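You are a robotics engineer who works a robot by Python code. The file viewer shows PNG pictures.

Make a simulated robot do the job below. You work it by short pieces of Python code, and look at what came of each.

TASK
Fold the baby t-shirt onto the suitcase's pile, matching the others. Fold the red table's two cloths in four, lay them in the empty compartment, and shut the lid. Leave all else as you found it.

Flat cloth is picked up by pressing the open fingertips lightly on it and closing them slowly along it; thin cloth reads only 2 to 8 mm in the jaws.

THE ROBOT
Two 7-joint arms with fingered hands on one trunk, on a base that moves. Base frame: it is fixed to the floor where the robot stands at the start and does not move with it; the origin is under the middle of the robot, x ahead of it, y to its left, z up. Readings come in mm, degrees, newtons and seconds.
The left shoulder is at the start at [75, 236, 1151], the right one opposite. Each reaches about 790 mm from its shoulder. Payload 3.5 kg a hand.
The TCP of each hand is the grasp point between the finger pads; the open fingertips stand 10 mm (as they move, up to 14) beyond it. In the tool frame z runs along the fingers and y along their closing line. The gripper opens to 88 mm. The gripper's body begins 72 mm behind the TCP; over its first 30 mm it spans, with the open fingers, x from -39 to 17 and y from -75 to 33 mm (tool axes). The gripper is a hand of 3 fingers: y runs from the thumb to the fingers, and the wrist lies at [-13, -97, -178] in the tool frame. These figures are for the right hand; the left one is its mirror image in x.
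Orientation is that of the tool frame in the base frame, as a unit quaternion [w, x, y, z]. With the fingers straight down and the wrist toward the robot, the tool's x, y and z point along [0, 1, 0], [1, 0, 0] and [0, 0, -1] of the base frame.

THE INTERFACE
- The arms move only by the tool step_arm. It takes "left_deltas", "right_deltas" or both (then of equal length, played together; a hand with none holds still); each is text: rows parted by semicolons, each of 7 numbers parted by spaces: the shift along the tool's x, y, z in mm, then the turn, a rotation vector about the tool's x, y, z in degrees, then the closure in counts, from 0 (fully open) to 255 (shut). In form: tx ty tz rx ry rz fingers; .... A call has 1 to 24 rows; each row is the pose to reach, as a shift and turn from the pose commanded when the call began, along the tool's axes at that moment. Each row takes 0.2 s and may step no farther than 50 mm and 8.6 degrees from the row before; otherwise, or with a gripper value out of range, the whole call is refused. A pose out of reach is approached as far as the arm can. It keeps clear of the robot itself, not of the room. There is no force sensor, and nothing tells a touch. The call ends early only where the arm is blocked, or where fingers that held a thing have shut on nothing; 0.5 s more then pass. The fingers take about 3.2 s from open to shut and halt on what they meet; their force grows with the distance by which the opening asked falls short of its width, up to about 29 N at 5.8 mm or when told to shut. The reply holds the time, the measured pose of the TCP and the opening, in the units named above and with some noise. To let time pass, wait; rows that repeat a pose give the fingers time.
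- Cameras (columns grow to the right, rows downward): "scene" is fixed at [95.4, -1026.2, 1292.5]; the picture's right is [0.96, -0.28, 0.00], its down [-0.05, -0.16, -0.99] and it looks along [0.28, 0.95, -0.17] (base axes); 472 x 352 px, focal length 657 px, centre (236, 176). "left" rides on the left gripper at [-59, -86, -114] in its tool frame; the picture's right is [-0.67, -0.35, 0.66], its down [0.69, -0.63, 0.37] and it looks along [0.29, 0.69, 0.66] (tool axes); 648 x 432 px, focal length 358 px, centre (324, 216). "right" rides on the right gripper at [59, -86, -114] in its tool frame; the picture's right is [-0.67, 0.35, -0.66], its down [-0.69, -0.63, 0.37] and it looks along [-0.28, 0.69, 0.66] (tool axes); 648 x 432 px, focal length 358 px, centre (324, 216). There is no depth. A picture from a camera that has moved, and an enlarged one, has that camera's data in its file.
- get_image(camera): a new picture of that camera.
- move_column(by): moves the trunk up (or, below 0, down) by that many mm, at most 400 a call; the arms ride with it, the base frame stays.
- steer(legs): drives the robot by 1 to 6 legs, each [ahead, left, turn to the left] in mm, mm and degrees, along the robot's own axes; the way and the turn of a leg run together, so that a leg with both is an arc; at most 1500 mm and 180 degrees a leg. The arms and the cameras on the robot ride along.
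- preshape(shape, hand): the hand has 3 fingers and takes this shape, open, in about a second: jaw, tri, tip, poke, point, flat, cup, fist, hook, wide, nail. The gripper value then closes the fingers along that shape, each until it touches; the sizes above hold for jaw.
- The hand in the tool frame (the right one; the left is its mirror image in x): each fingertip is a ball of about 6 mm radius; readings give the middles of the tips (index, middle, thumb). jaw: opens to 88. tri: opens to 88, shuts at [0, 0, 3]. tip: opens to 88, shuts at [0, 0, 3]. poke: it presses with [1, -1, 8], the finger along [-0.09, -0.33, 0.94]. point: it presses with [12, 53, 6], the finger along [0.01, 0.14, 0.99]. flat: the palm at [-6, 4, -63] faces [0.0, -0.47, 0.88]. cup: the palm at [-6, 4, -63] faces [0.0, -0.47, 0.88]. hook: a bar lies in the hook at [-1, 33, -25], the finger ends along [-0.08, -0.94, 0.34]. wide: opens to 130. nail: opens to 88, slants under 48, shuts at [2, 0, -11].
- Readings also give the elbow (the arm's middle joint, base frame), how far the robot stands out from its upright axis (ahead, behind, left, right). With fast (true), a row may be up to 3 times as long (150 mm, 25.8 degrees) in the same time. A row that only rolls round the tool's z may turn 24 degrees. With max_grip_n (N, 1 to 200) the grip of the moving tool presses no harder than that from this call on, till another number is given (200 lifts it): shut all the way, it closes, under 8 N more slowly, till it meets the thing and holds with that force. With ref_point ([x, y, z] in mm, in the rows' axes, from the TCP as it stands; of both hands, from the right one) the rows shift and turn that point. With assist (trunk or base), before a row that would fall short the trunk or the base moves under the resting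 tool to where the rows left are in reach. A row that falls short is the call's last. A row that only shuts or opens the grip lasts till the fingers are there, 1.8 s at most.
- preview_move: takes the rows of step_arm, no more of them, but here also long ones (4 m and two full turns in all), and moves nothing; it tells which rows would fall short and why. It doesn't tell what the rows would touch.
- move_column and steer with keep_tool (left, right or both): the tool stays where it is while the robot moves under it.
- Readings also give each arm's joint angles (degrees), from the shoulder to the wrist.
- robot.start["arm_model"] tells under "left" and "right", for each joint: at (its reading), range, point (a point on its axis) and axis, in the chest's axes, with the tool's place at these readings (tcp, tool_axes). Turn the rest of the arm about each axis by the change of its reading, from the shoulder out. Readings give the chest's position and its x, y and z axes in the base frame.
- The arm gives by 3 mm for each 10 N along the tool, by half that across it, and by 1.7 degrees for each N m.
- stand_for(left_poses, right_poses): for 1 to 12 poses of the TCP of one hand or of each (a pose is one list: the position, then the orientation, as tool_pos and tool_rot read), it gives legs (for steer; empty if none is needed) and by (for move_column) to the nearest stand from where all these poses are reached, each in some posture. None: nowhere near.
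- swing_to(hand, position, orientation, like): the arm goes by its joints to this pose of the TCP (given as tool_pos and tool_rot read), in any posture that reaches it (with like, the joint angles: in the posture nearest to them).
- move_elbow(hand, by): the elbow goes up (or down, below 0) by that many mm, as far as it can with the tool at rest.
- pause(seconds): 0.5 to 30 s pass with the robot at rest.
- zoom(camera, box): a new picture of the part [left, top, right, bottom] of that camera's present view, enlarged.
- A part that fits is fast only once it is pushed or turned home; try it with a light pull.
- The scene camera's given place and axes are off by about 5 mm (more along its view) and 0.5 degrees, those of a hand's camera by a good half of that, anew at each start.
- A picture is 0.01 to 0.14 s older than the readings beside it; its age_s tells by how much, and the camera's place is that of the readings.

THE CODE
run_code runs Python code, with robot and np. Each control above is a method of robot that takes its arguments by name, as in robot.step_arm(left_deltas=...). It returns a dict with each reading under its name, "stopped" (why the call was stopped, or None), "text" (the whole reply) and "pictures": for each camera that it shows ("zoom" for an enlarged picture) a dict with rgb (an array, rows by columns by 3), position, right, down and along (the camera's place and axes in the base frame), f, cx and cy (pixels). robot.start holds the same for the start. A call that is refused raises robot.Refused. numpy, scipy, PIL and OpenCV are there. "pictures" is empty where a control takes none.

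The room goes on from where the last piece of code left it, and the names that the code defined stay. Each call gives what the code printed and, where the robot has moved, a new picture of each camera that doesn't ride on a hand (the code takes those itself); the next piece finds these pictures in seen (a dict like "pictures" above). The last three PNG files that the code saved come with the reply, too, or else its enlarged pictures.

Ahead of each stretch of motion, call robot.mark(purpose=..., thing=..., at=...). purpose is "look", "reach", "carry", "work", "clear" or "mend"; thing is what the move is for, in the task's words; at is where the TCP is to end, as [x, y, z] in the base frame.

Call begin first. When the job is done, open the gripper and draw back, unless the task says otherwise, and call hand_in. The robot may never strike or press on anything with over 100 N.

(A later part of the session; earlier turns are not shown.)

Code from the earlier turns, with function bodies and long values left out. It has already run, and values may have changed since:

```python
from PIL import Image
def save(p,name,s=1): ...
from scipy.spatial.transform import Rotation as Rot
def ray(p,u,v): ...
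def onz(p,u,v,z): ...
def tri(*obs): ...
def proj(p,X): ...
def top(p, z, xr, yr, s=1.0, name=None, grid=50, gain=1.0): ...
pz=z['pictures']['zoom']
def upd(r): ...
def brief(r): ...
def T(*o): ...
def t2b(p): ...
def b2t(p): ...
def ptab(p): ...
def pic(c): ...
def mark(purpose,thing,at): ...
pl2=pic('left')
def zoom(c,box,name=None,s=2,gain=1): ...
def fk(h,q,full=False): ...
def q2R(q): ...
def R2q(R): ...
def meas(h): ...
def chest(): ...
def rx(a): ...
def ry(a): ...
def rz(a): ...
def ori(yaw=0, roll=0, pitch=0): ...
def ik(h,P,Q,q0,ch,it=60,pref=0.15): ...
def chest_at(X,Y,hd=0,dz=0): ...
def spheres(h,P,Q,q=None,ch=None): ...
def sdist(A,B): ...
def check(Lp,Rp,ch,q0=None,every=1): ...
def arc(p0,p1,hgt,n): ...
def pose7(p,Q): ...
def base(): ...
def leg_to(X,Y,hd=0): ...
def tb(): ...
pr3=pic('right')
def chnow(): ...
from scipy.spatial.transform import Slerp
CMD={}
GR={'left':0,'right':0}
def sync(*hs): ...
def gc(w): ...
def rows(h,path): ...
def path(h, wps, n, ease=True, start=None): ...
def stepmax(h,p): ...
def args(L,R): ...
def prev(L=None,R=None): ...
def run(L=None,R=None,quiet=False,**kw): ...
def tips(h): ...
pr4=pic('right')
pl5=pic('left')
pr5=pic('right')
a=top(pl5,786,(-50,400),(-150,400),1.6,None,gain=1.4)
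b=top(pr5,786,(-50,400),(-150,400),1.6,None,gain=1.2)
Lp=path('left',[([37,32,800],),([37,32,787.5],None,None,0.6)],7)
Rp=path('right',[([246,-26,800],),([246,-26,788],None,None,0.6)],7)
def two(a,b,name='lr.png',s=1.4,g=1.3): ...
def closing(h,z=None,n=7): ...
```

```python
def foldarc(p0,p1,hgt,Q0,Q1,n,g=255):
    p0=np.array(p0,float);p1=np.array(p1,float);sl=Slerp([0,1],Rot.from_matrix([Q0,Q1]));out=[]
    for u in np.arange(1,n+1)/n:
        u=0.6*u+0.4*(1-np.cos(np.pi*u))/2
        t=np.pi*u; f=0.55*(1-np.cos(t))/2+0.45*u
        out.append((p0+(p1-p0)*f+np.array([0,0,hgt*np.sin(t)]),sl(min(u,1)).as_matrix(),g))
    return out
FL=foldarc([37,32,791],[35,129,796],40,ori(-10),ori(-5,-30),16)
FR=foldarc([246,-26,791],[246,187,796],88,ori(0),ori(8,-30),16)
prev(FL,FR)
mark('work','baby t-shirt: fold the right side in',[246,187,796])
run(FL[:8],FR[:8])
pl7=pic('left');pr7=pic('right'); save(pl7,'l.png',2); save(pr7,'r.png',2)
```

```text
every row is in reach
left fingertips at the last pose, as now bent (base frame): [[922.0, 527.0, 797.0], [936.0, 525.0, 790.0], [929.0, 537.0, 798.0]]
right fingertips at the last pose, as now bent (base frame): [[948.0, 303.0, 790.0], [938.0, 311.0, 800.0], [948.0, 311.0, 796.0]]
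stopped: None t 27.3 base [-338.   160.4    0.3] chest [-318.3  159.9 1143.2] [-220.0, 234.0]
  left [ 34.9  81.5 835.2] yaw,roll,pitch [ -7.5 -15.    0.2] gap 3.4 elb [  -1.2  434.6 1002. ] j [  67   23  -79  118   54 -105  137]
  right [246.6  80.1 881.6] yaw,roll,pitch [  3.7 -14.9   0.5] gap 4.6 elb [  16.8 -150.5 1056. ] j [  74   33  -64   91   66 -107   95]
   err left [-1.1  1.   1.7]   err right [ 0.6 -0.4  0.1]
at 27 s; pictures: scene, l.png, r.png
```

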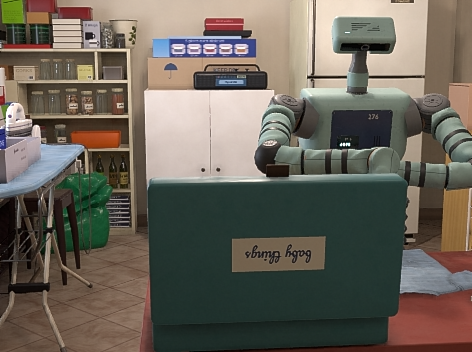

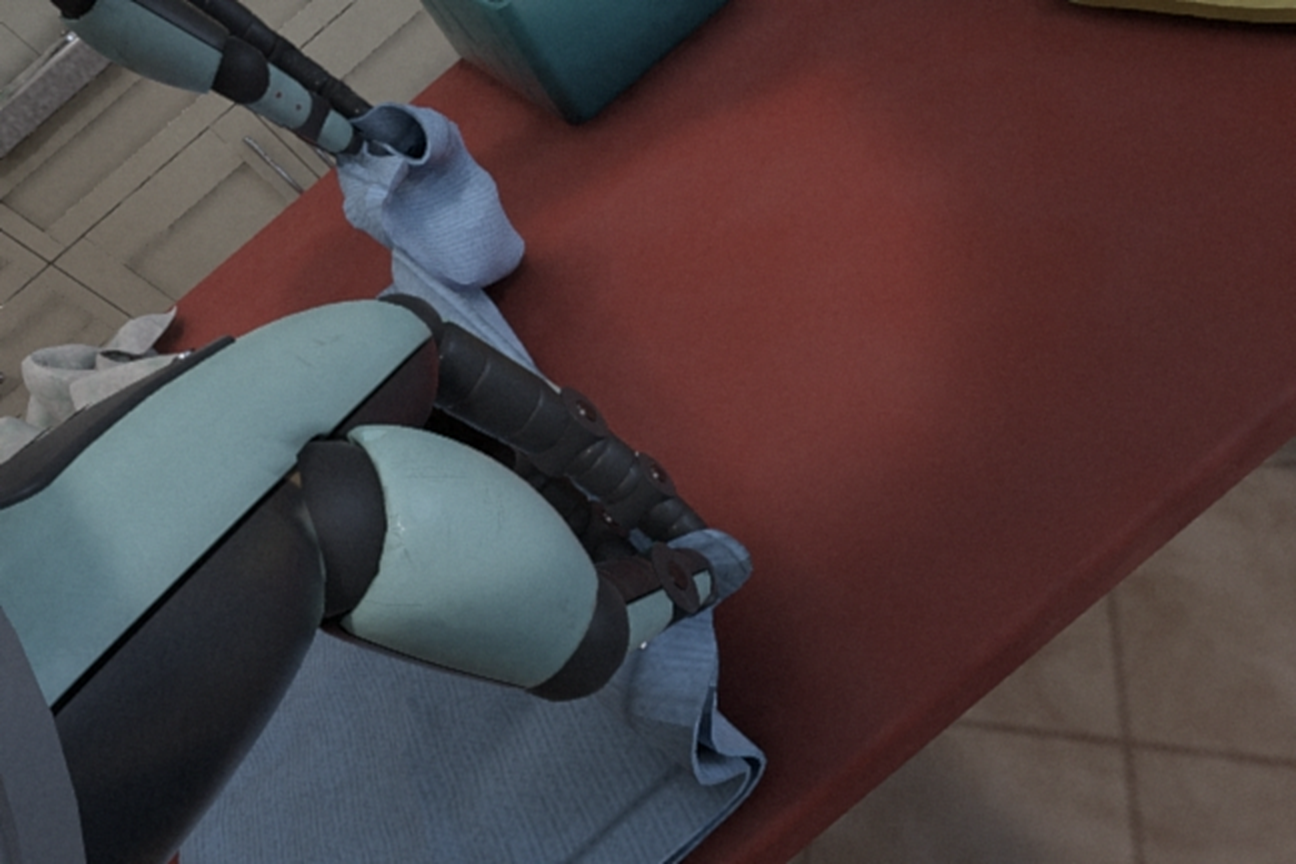

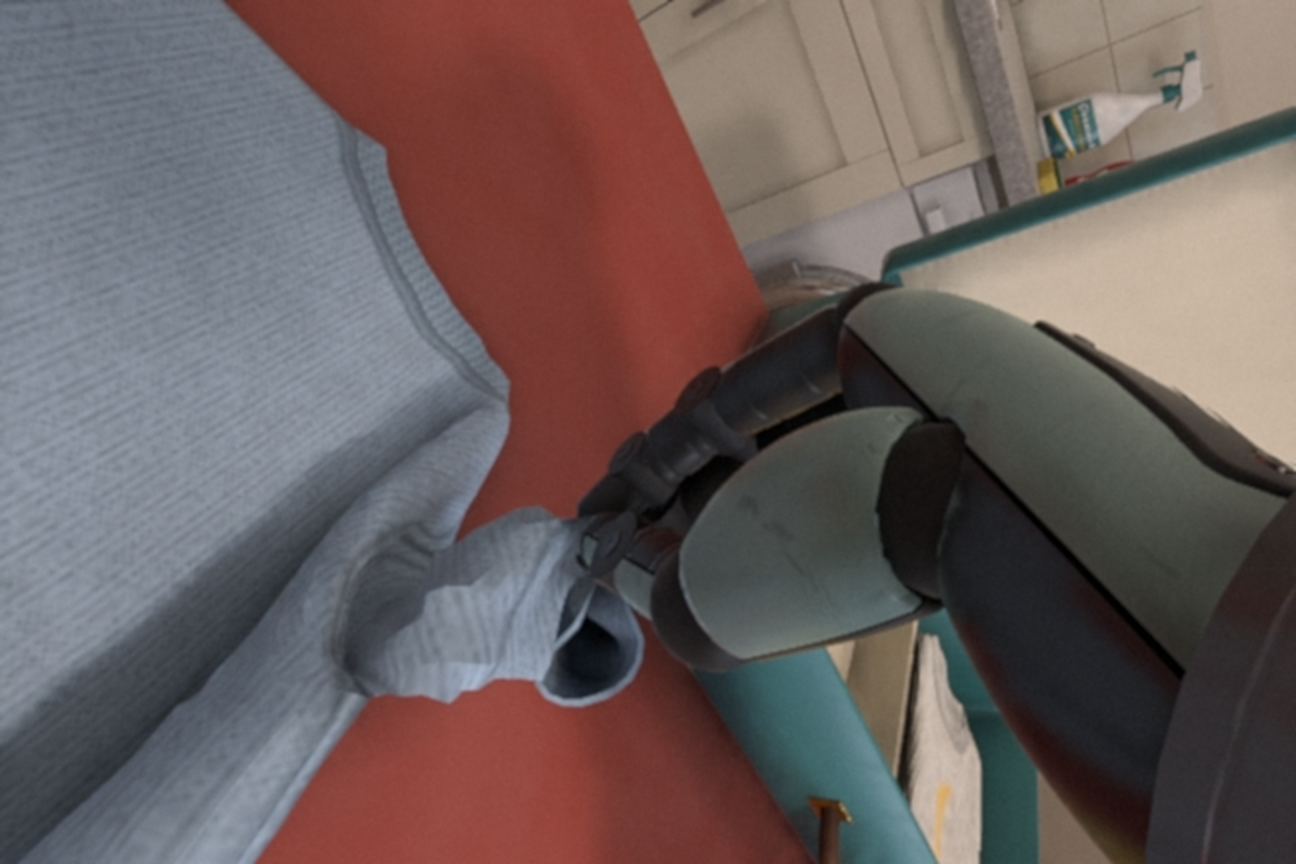

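```python
a=top(pl7,786,(-50,400),(-150,400),1.6,None,gain=1.4); b=top(pr7,786,(-50,400),(-150,400),1.6,None,gain=1.2)
Image.fromarray(np.hstack([a,b])).save('t.png')
zl=zoom('left',[130,30,400,210],'l.png',gain=1.6)
zs=zoom('scene',[392,240,472,300],'s.png')
print('armpit',end=' ');T((pr7,364,697),(pl7,482,286))
```

```text
armpit [212.6  79.4 820. ] [3.3, 3.3]
at 27 s; pictures: t.png, l.png, s.png
```

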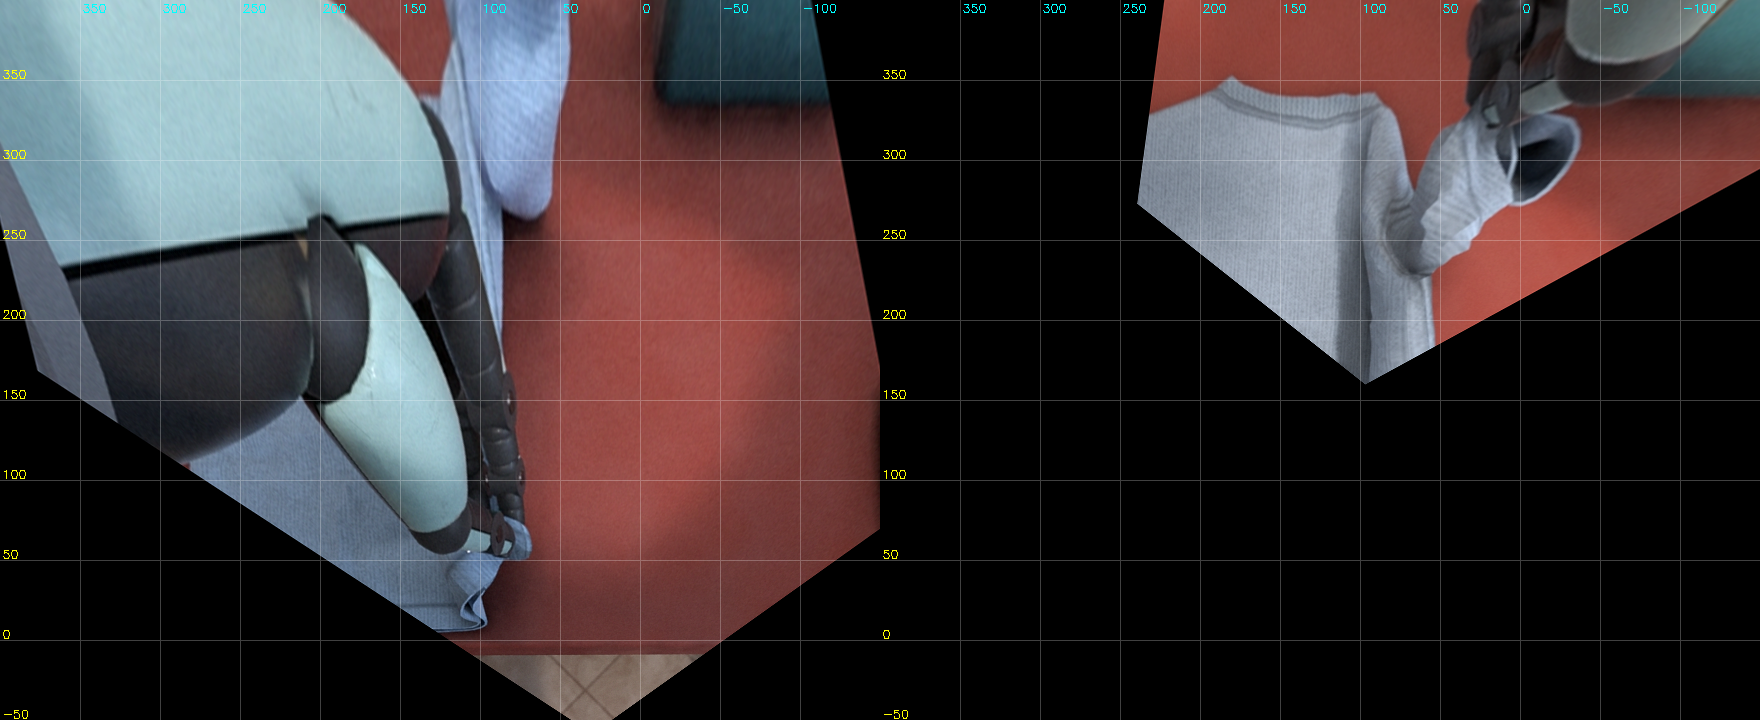

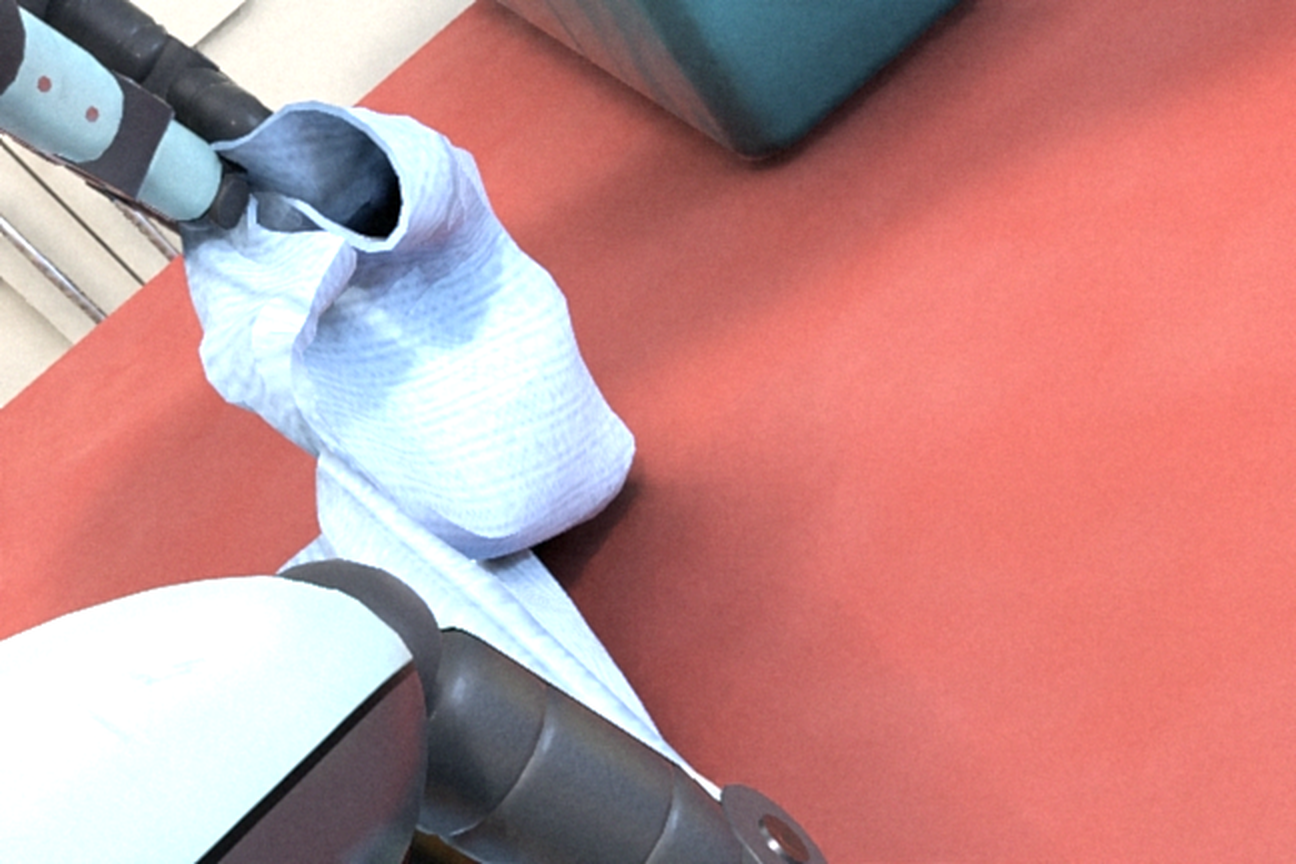

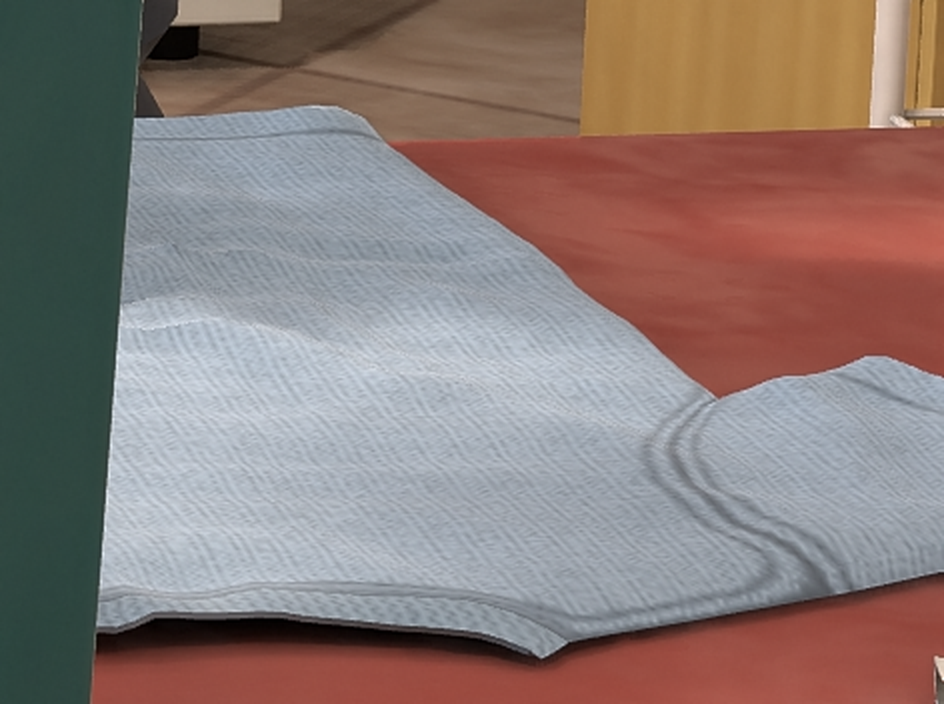

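```python
PZ0=ptab(pz)
print('before: hemL',onz(PZ0,728/2,228/2,787),'armpitL',onz(PZ0,877/2,343/2,787),'collarL',onz(PZ0,837/2,448/2,784))
print('now:    hemL',onz(zs,345/2,108/2,787),'armpitL',onz(zs,718/2,398/2,787),'collarL',onz(zs,543/2,658/2,784))
```

```text
before: hemL [ 24.1 298.2 787. ] armpitL [242.7 293.5 787. ] collarL [385.5 210.2 784. ]
now:    hemL [ 22.7 286.2 787. ] armpitL [240.5 282.3 787. ] collarL [379.1 187.5 784. ]
at 27 s; pictures: none, as the robot has not moved
```

```python
Lp=path('left',[([33,100,832],ori(-7,-42),None,1),([31,121,812],ori(-5,-60),None,1),([31,120,799],ori(-5,-62),None,0.6)],10)
Rp=path('right',[([243,122,866],ori(6,-32),None,1),([241,168,822],ori(8,-42),None,1),([241,176,803],ori(8,-42),None,0.6)],10)
print(stepmax('left',Lp),stepmax('right',Rp))
q=check(Lp,Rp,chnow(),every=3); prev(Lp,Rp)
```

```text
(np.float64(11.860129991334793), np.float64(8.542226929726786)) (np.float64(24.60407364071805), np.float64(5.4138995051945455))
0 l e0 q[  43   16  -60  119   43 -108  114] mg25 el[-83 434 899] | r e0 q[  79   33  -70   90   69 -106   97] mg54 el[  29 -142 1074] | d90
3 l e0 q[ 25  22 -49 123  33 -75  96] mg21 el[-166  481  864] | r e0 q[  86   21  -82   78   73 -112  100] mg44 el[  40  -71 1088] | d81
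6 l e0 q[ 13  26 -43 119  33 -43  81] mg25 el[-229  511  857] | r e0 q[  85    4  -86   57   66 -111   93] mg27 el[  18   12 1055] | d75
9 l e0 q[ 11  25 -43 115  35 -36  75] mg29 el[-239  508  855] | r e0 q[  81   -1  -82   49   58 -108   89] mg22 el[   4   29 1033] | d69
every row is in reach
left fingertips at the last pose, as now bent (base frame): [[913.0, 532.0, 803.0], [923.0, 533.0, 791.0], [922.0, 542.0, 802.0]]
right fingertips at the last pose, as now bent (base frame): [[938.0, 309.0, 796.0], [929.0, 318.0, 807.0], [939.0, 318.0, 802.0]]
at 27 s; pictures: scene
```

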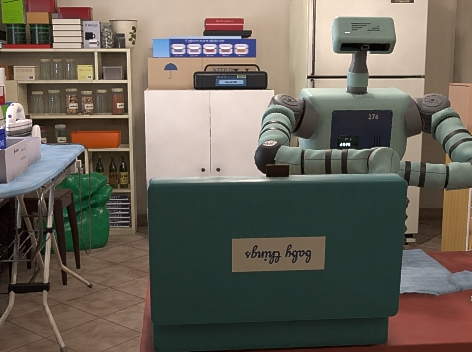

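```python
run(Lp,Rp)
pl8=pic('left');pr8=pic('right'); save(pl8,'l.png',2); save(pr8,'r.png',2)
a=top(pl8,788,(-50,400),(-150,400),1.6,None,gain=1.4); b=top(pr8,788,(-50,400),(-150,400),1.6,None,gain=1.2)
Image.fromarray(np.hstack([a,b])).save('t.png')
```

```text
stopped: None t 29.9 base [-338.   160.5    0.3] chest [-319.   162.2 1142.7] [-220.0, 234.0]
  left [ 29.4 123.1 802.3] yaw,roll,pitch [ -5.1 -62.1   0.2] gap 3.4 elb [-132.3  565.2  928. ] j [ 35  42 -70 117  -7 -32 138]
  right [241.9 177.  803. ] yaw,roll,pitch [  7.9 -42.4  -0.2] gap 4.6 elb [  -2.9   31.  1033. ] j [  80   -2  -80   48   56 -108   88]
   err left [-1.6  3.1  3.3]   err right [0.9 1.  0. ]
at 30 s; pictures: scene, l.png, r.png, t.png
```

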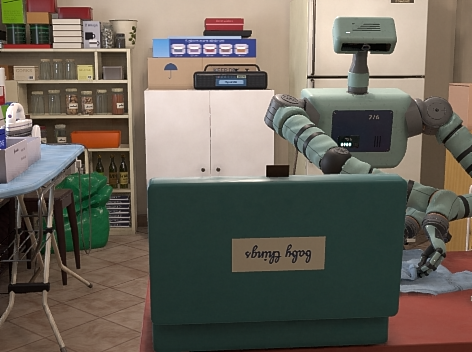

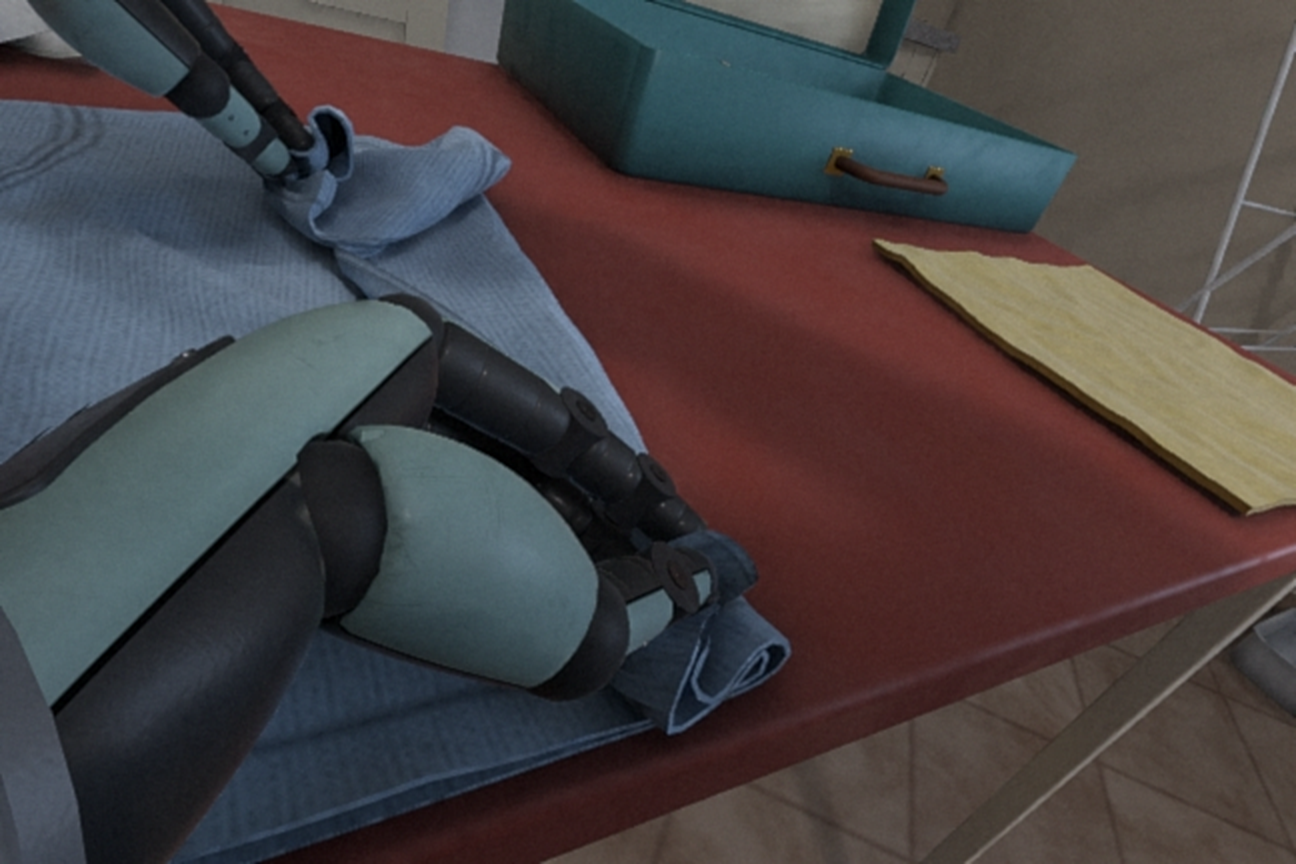

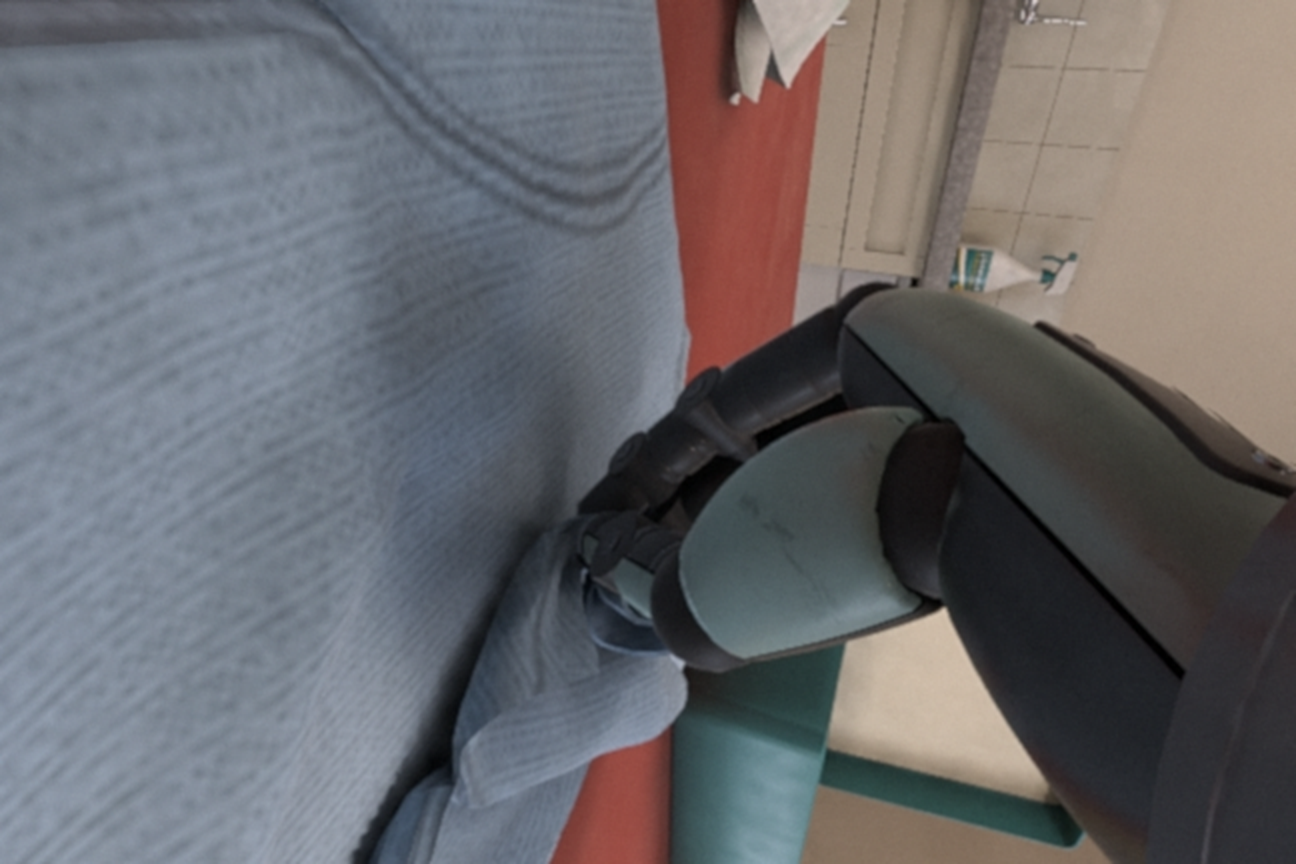

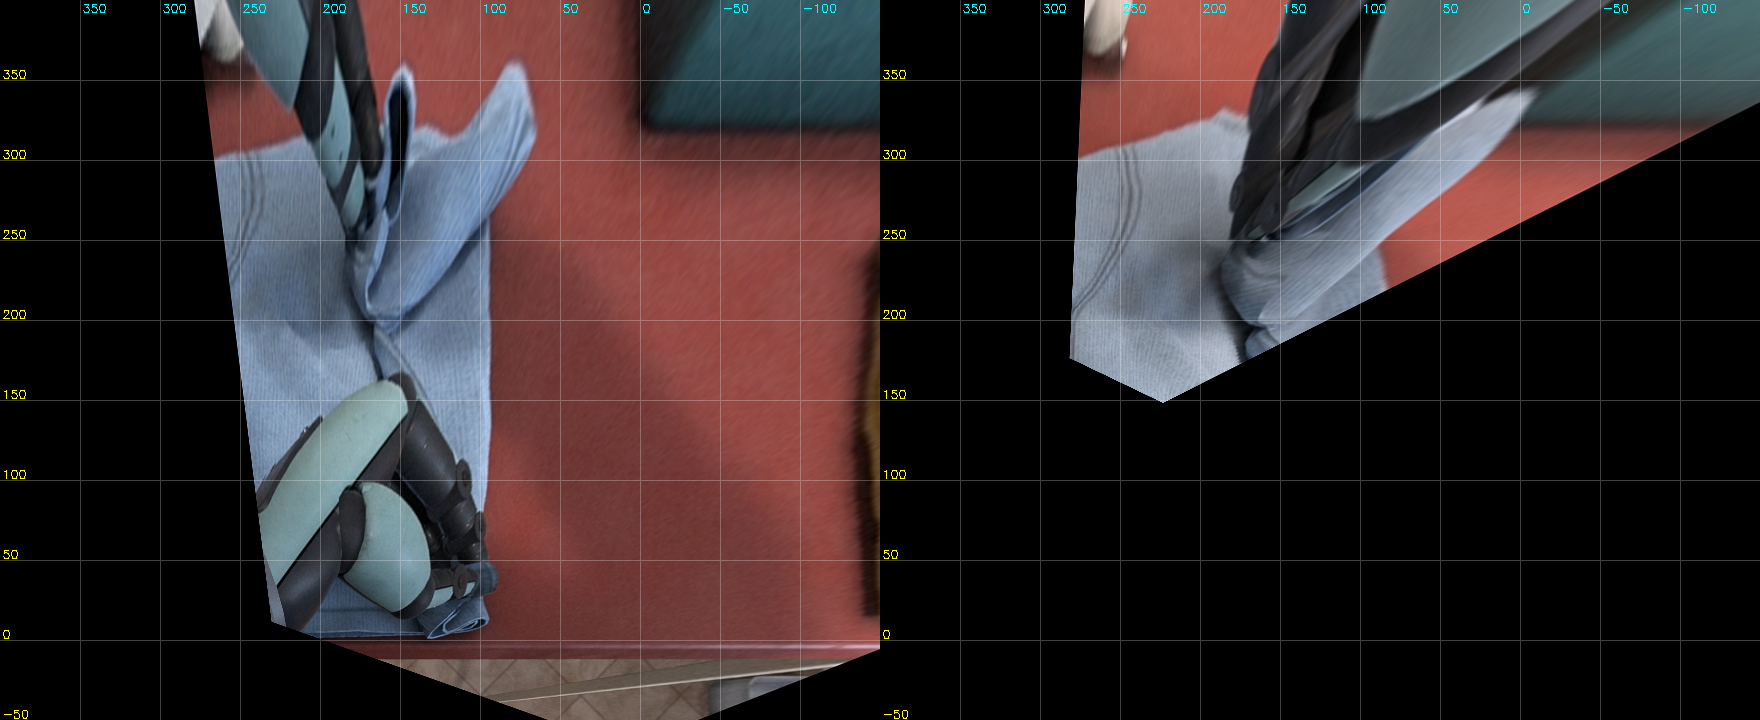

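```python
def triarc(p0,p1,hgt,Q0,Q1,n,g=255,rnd=0.18,rf=None):
    # tent-shaped fold path with a rounded top, keeps the flap slack so it does not drag the cloth
    p0=np.array(p0,float);p1=np.array(p1,float);sl=Slerp([0,1],Rot.from_matrix([Q0,Q1]));out=[]
    for u in np.arange(1,n+1)/n:
        u=min(0.65*u+0.35*(1-np.cos(np.pi*u))/2,1)
        s=lambda x:np.sqrt(x*x+rnd*rnd)
        hh=(s(1)-s(2*u-1))/(s(1)-s(0))
        out.append((p0+(p1-p0)*u+np.array([0,0,hgt*hh]),sl(u if rf is None else rf(u)).as_matrix(),g))
    return out
for Xr in(-338,-295):
    ch=chest_at(Xr,160)
    Lp=[([22,20,790],ori(-90),0)]+triarc([22,20,790],[22,102,797],35,ori(-90),rx(-30)@ori(-90),4)
    Rp=[([245,-35,790],ori(60),0)]+triarc([245,-35,790],[245,160,800],85,ori(60),rx(-45)@ori(60),4)
    q=check(Lp,Rp,ch,every=2)
    Rp=[([22,262,790],ori(90),0)]+triarc([22,262,790],[22,180,797],35,ori(90),rx(30)@ori(90),4)
    Lp=[([245,325,790],ori(-60),0)]+triarc([245,325,790],[245,120,800],85,ori(-60),rx(45)@ori(-60),4)
    q=check(Lp,Rp,ch,q,every=2)
```

```text
0 l e0 q[ 112    9 -123   94   26   -5   85] mg24 el[  29  299 1190] | r e0 q[ 59  51 -59  75 108 -54 -23] mg56 el[ -40 -255 1035] | d110
2 l e0 q[  95   32 -108  108   22  -10   67] mg36 el[  43  436 1140] | r e0 q[ 81  40 -69  81  95 -81  18] mg63 el[  25 -174 1101] | d88
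4 l e0 q[ 69  42 -95 106   4   5  53] mg38 el[  -6  525 1038] | r e0 q[ 85   2 -76  38  84 -91  18] mg25 el[  17   19 1061] | d46
0 l e0 q[  95   48 -122   76  -20   21  104] mg25 el[  20  518 1159] | r e0 q[ 60  22 -69 101  77 -66  12] mg43 el[ -16 -118  968] | d114
2 l e0 q[ 125   21 -144   76  -34   27  146] mg3 el[  22  347 1269] | r e0 q[ 51  35 -61 112  81 -54  -3] mg32 el[ -48 -193  959] | d90
4 l e6 q[  94  -12 -112   15 -103   78  142] mg11 el[ -14  229 1075] | r e0 q[ 35  39 -53 108 103 -42 -43] mg36 el[-119 -235  924] | d46
0 l e0 q[ 108   11 -117  101   39  -18   74] mg30 el[  78  314 1173] | r e0 q[ 60  59 -68  88 105 -45 -17] mg56 el[ -13 -285 1059] | d110
2 l e0 q[  87   33 -102  116   32  -22   57] mg28 el[  80  453 1105] | r e0 q[ 83  46 -75  94  94 -78  27] mg50 el[  62 -197 1119] | d88
4 l e0 q[ 64  44 -93 114  14  -4  42] mg30 el[  22  537 1019] | r e0 q[ 85  10 -82  59  89 -96  33] mg33 el[  72  -19 1066] | d46
0 l e0 q[ 101   50 -131   89    6   11   86] mg16 el[  58  524 1188] | r e0 q[ 60  23 -74 108  71 -66  22] mg36 el[  28 -122  970] | d114
2 l e62 q[ 133   16 -147   90  -11   15  136] mg0 el[  42  316 1303] | r e0 q[ 51  37 -66 120  71 -52   8] mg24 el[  -8 -202  962] | d90
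4 l e0 q[ 106   -3 -123   46  -93   69  165] mg7 el[  54  253 1134] | r e0 q[ 40  47 -67 116  93 -26 -38] mg28 el[ -61 -259  955] | d46
at 30 s; pictures: none, as the robot has not moved
```

```python
mark('mend','baby t-shirt: lay the right side flat again',[249,-42,790])
Lp=triarc(CMD['left'][0],[37,20,790.5],30,CMD['left'][1],ori(-10),14)
Rp=triarc(CMD['right'][0],[249,-42,791],65,CMD['right'][1],ori(0),14)
print(stepmax('left',Lp),stepmax('right',Rp))
run(Lp,Rp)
pl9=pic('left');pr9=pic('right'); save(pl9,'l.png',2); save(pr9,'r.png',2)
def tt(pl,pr,z=786,xr=(-50,400),yr=(-150,400),s=1.6,name='t.png'):
    a=top(pl,z,xr,yr,s,None,gain=1.4); b=top(pr,z,xr,yr,s,None,gain=1.2)
    Image.fromarray(np.hstack([a,b])).save(name)
tt(pl9,pr9)
```

```text
(np.float64(10.022988266184703), np.float64(5.308399163042463)) (np.float64(21.50250966610218), np.float64(3.6471038363784403))
stopped: None t 33.2 base [-338.   160.5    0.3] chest [-319.   159.  1143.2] [-220.0, 234.0]
  left [ 35.3  20.9 792. ] yaw,roll,pitch [-10.1   0.1  -0.4] gap 3.4 elb [-14.5 334.3 988. ] j [  69    4  -82   95   58 -113  130]
  right [248.6 -43.4 791.7] yaw,roll,pitch [-0.4  0.2  0.1] gap 4.6 elb [ -46.4 -256.4 1035. ] j [ 58  52 -63  93  54 -69  83]
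   err left [-1.7  0.9  1.5]   err right [-0.4 -1.4  0.7]
at 33 s; pictures: scene, l.png, r.png, t.png
```

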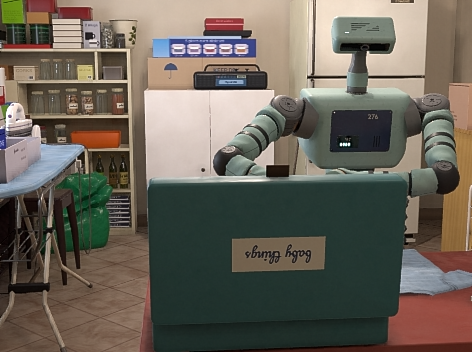

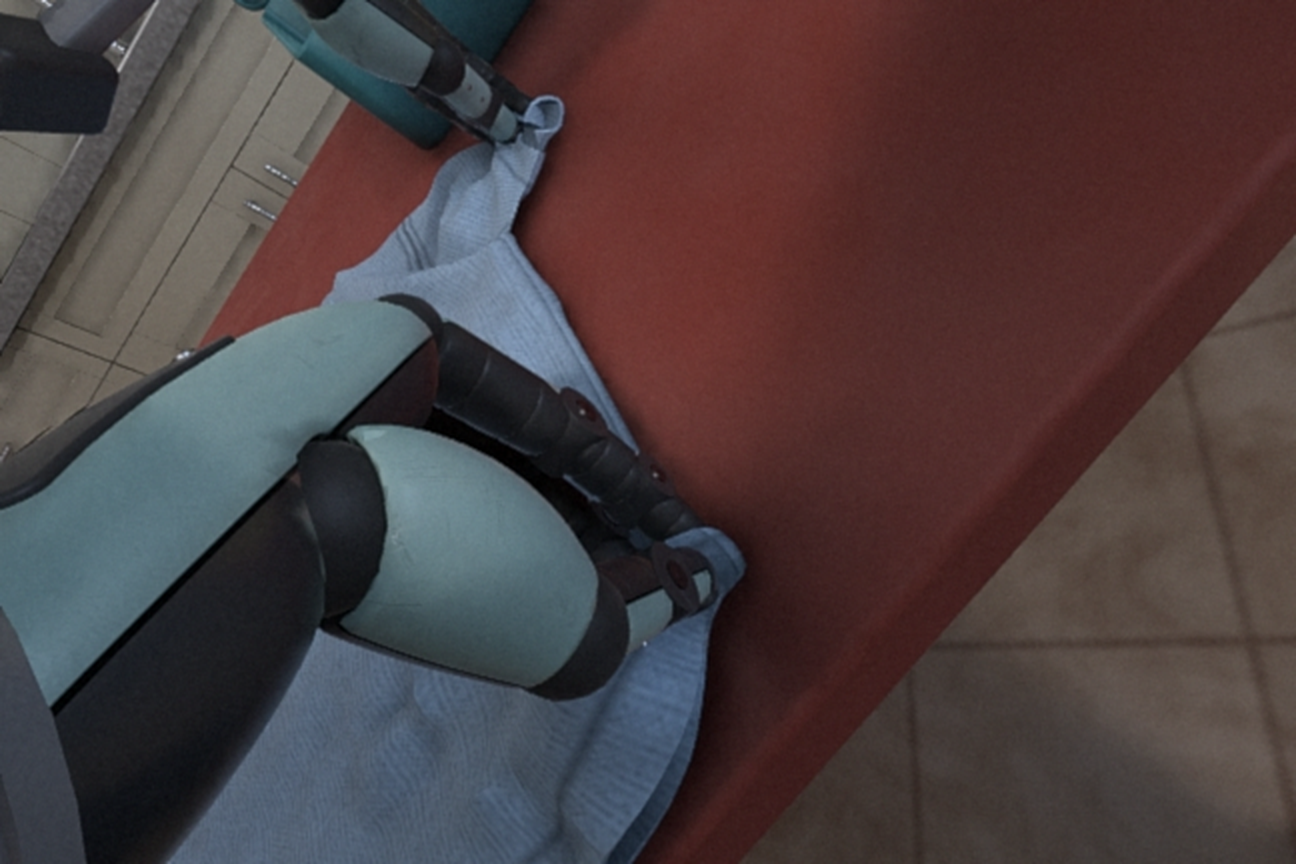

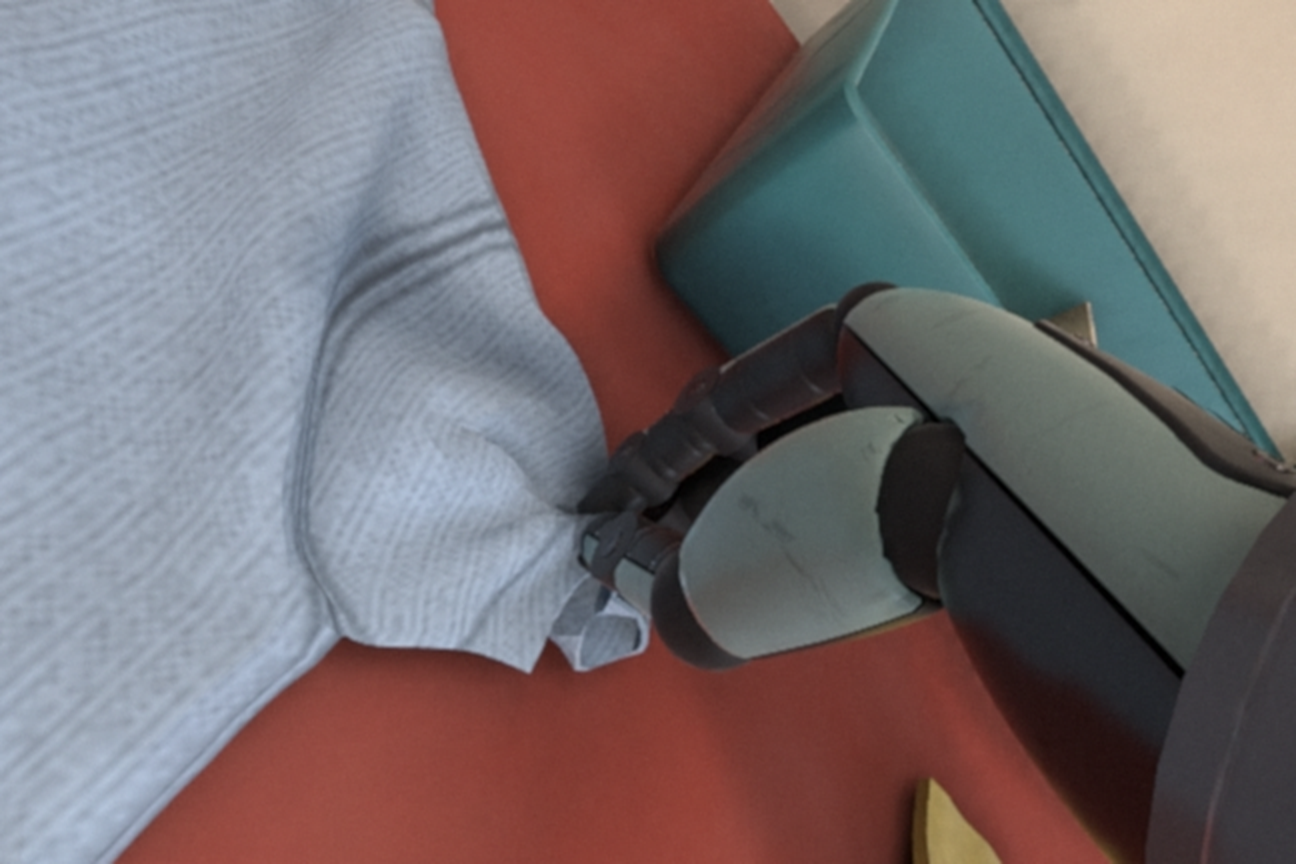

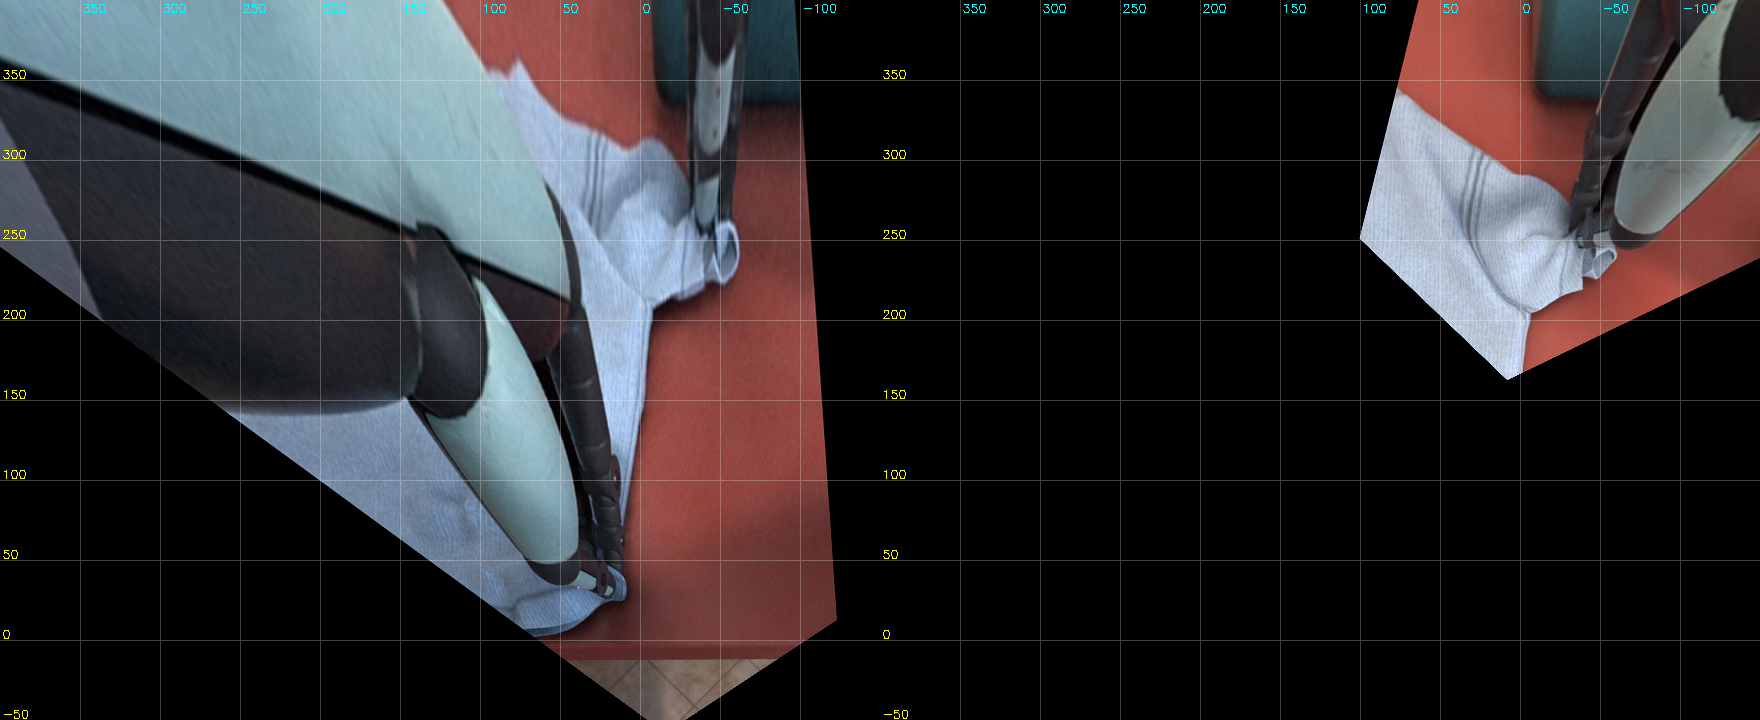

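```python
def opening(h,w,z=None,n=6):
    P,Q=CMD[h];P=P.copy()
    if z is not None: P[2]=z
    return [(P,Q,g) for g in np.linspace(GR[h],gc(w),n+1)[1:]]+[(P,Q,gc(w))]
mark('mend','baby t-shirt: grip the right side anew, across the edge',[240,-45,850])
Lo=opening('left',34,789.5);Ro=opening('right',34,790.5)
Lp=Lo+path('left',[([37,20,815],ori(-15),gc(34),1),([22,14,850],ori(-75),gc(24),3)],13,start=Lo[-1])
Rp=Ro+path('right',[([249,-42,815],ori(5),gc(34),1),([238,-48,850],ori(60),gc(24),3)],13,start=Ro[-1])
print(stepmax('left',Lp),stepmax('right',Rp))
run(Lp,Rp)
pl10=pic('left');pr10=pic('right'); save(pl10,'l.png',2); save(pr10,'r.png',2);tt(pl10,pr10)
```

```text
(np.float64(7.528619474563698), np.float64(8.072844700464987)) (np.float64(7.221998674931569), np.float64(7.400107642092931))
stopped: None t 39.1 base [-338.   160.4    0.3] chest [-318.   159.3 1142.7] [-220.0, 234.0]
  left [ 21.2  14.6 851.6] yaw,roll,pitch [-74.8   0.1   0.2] gap 24.7 elb [  28.3  397.5 1064. ] j [ 81  20 -81 104  69 -62  50]
  right [237.8 -48.4 849.5] yaw,roll,pitch [59.6 -0.   0.1] gap 25.1 elb [ -50.  -279.5 1074. ] j [ 62  59 -58  83 112 -58 -17]
   err left [-0.8  0.6  1.6]   err right [-0.2 -0.4 -0.5]
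at 39 s; pictures: scene, l.png, r.png, t.png
```

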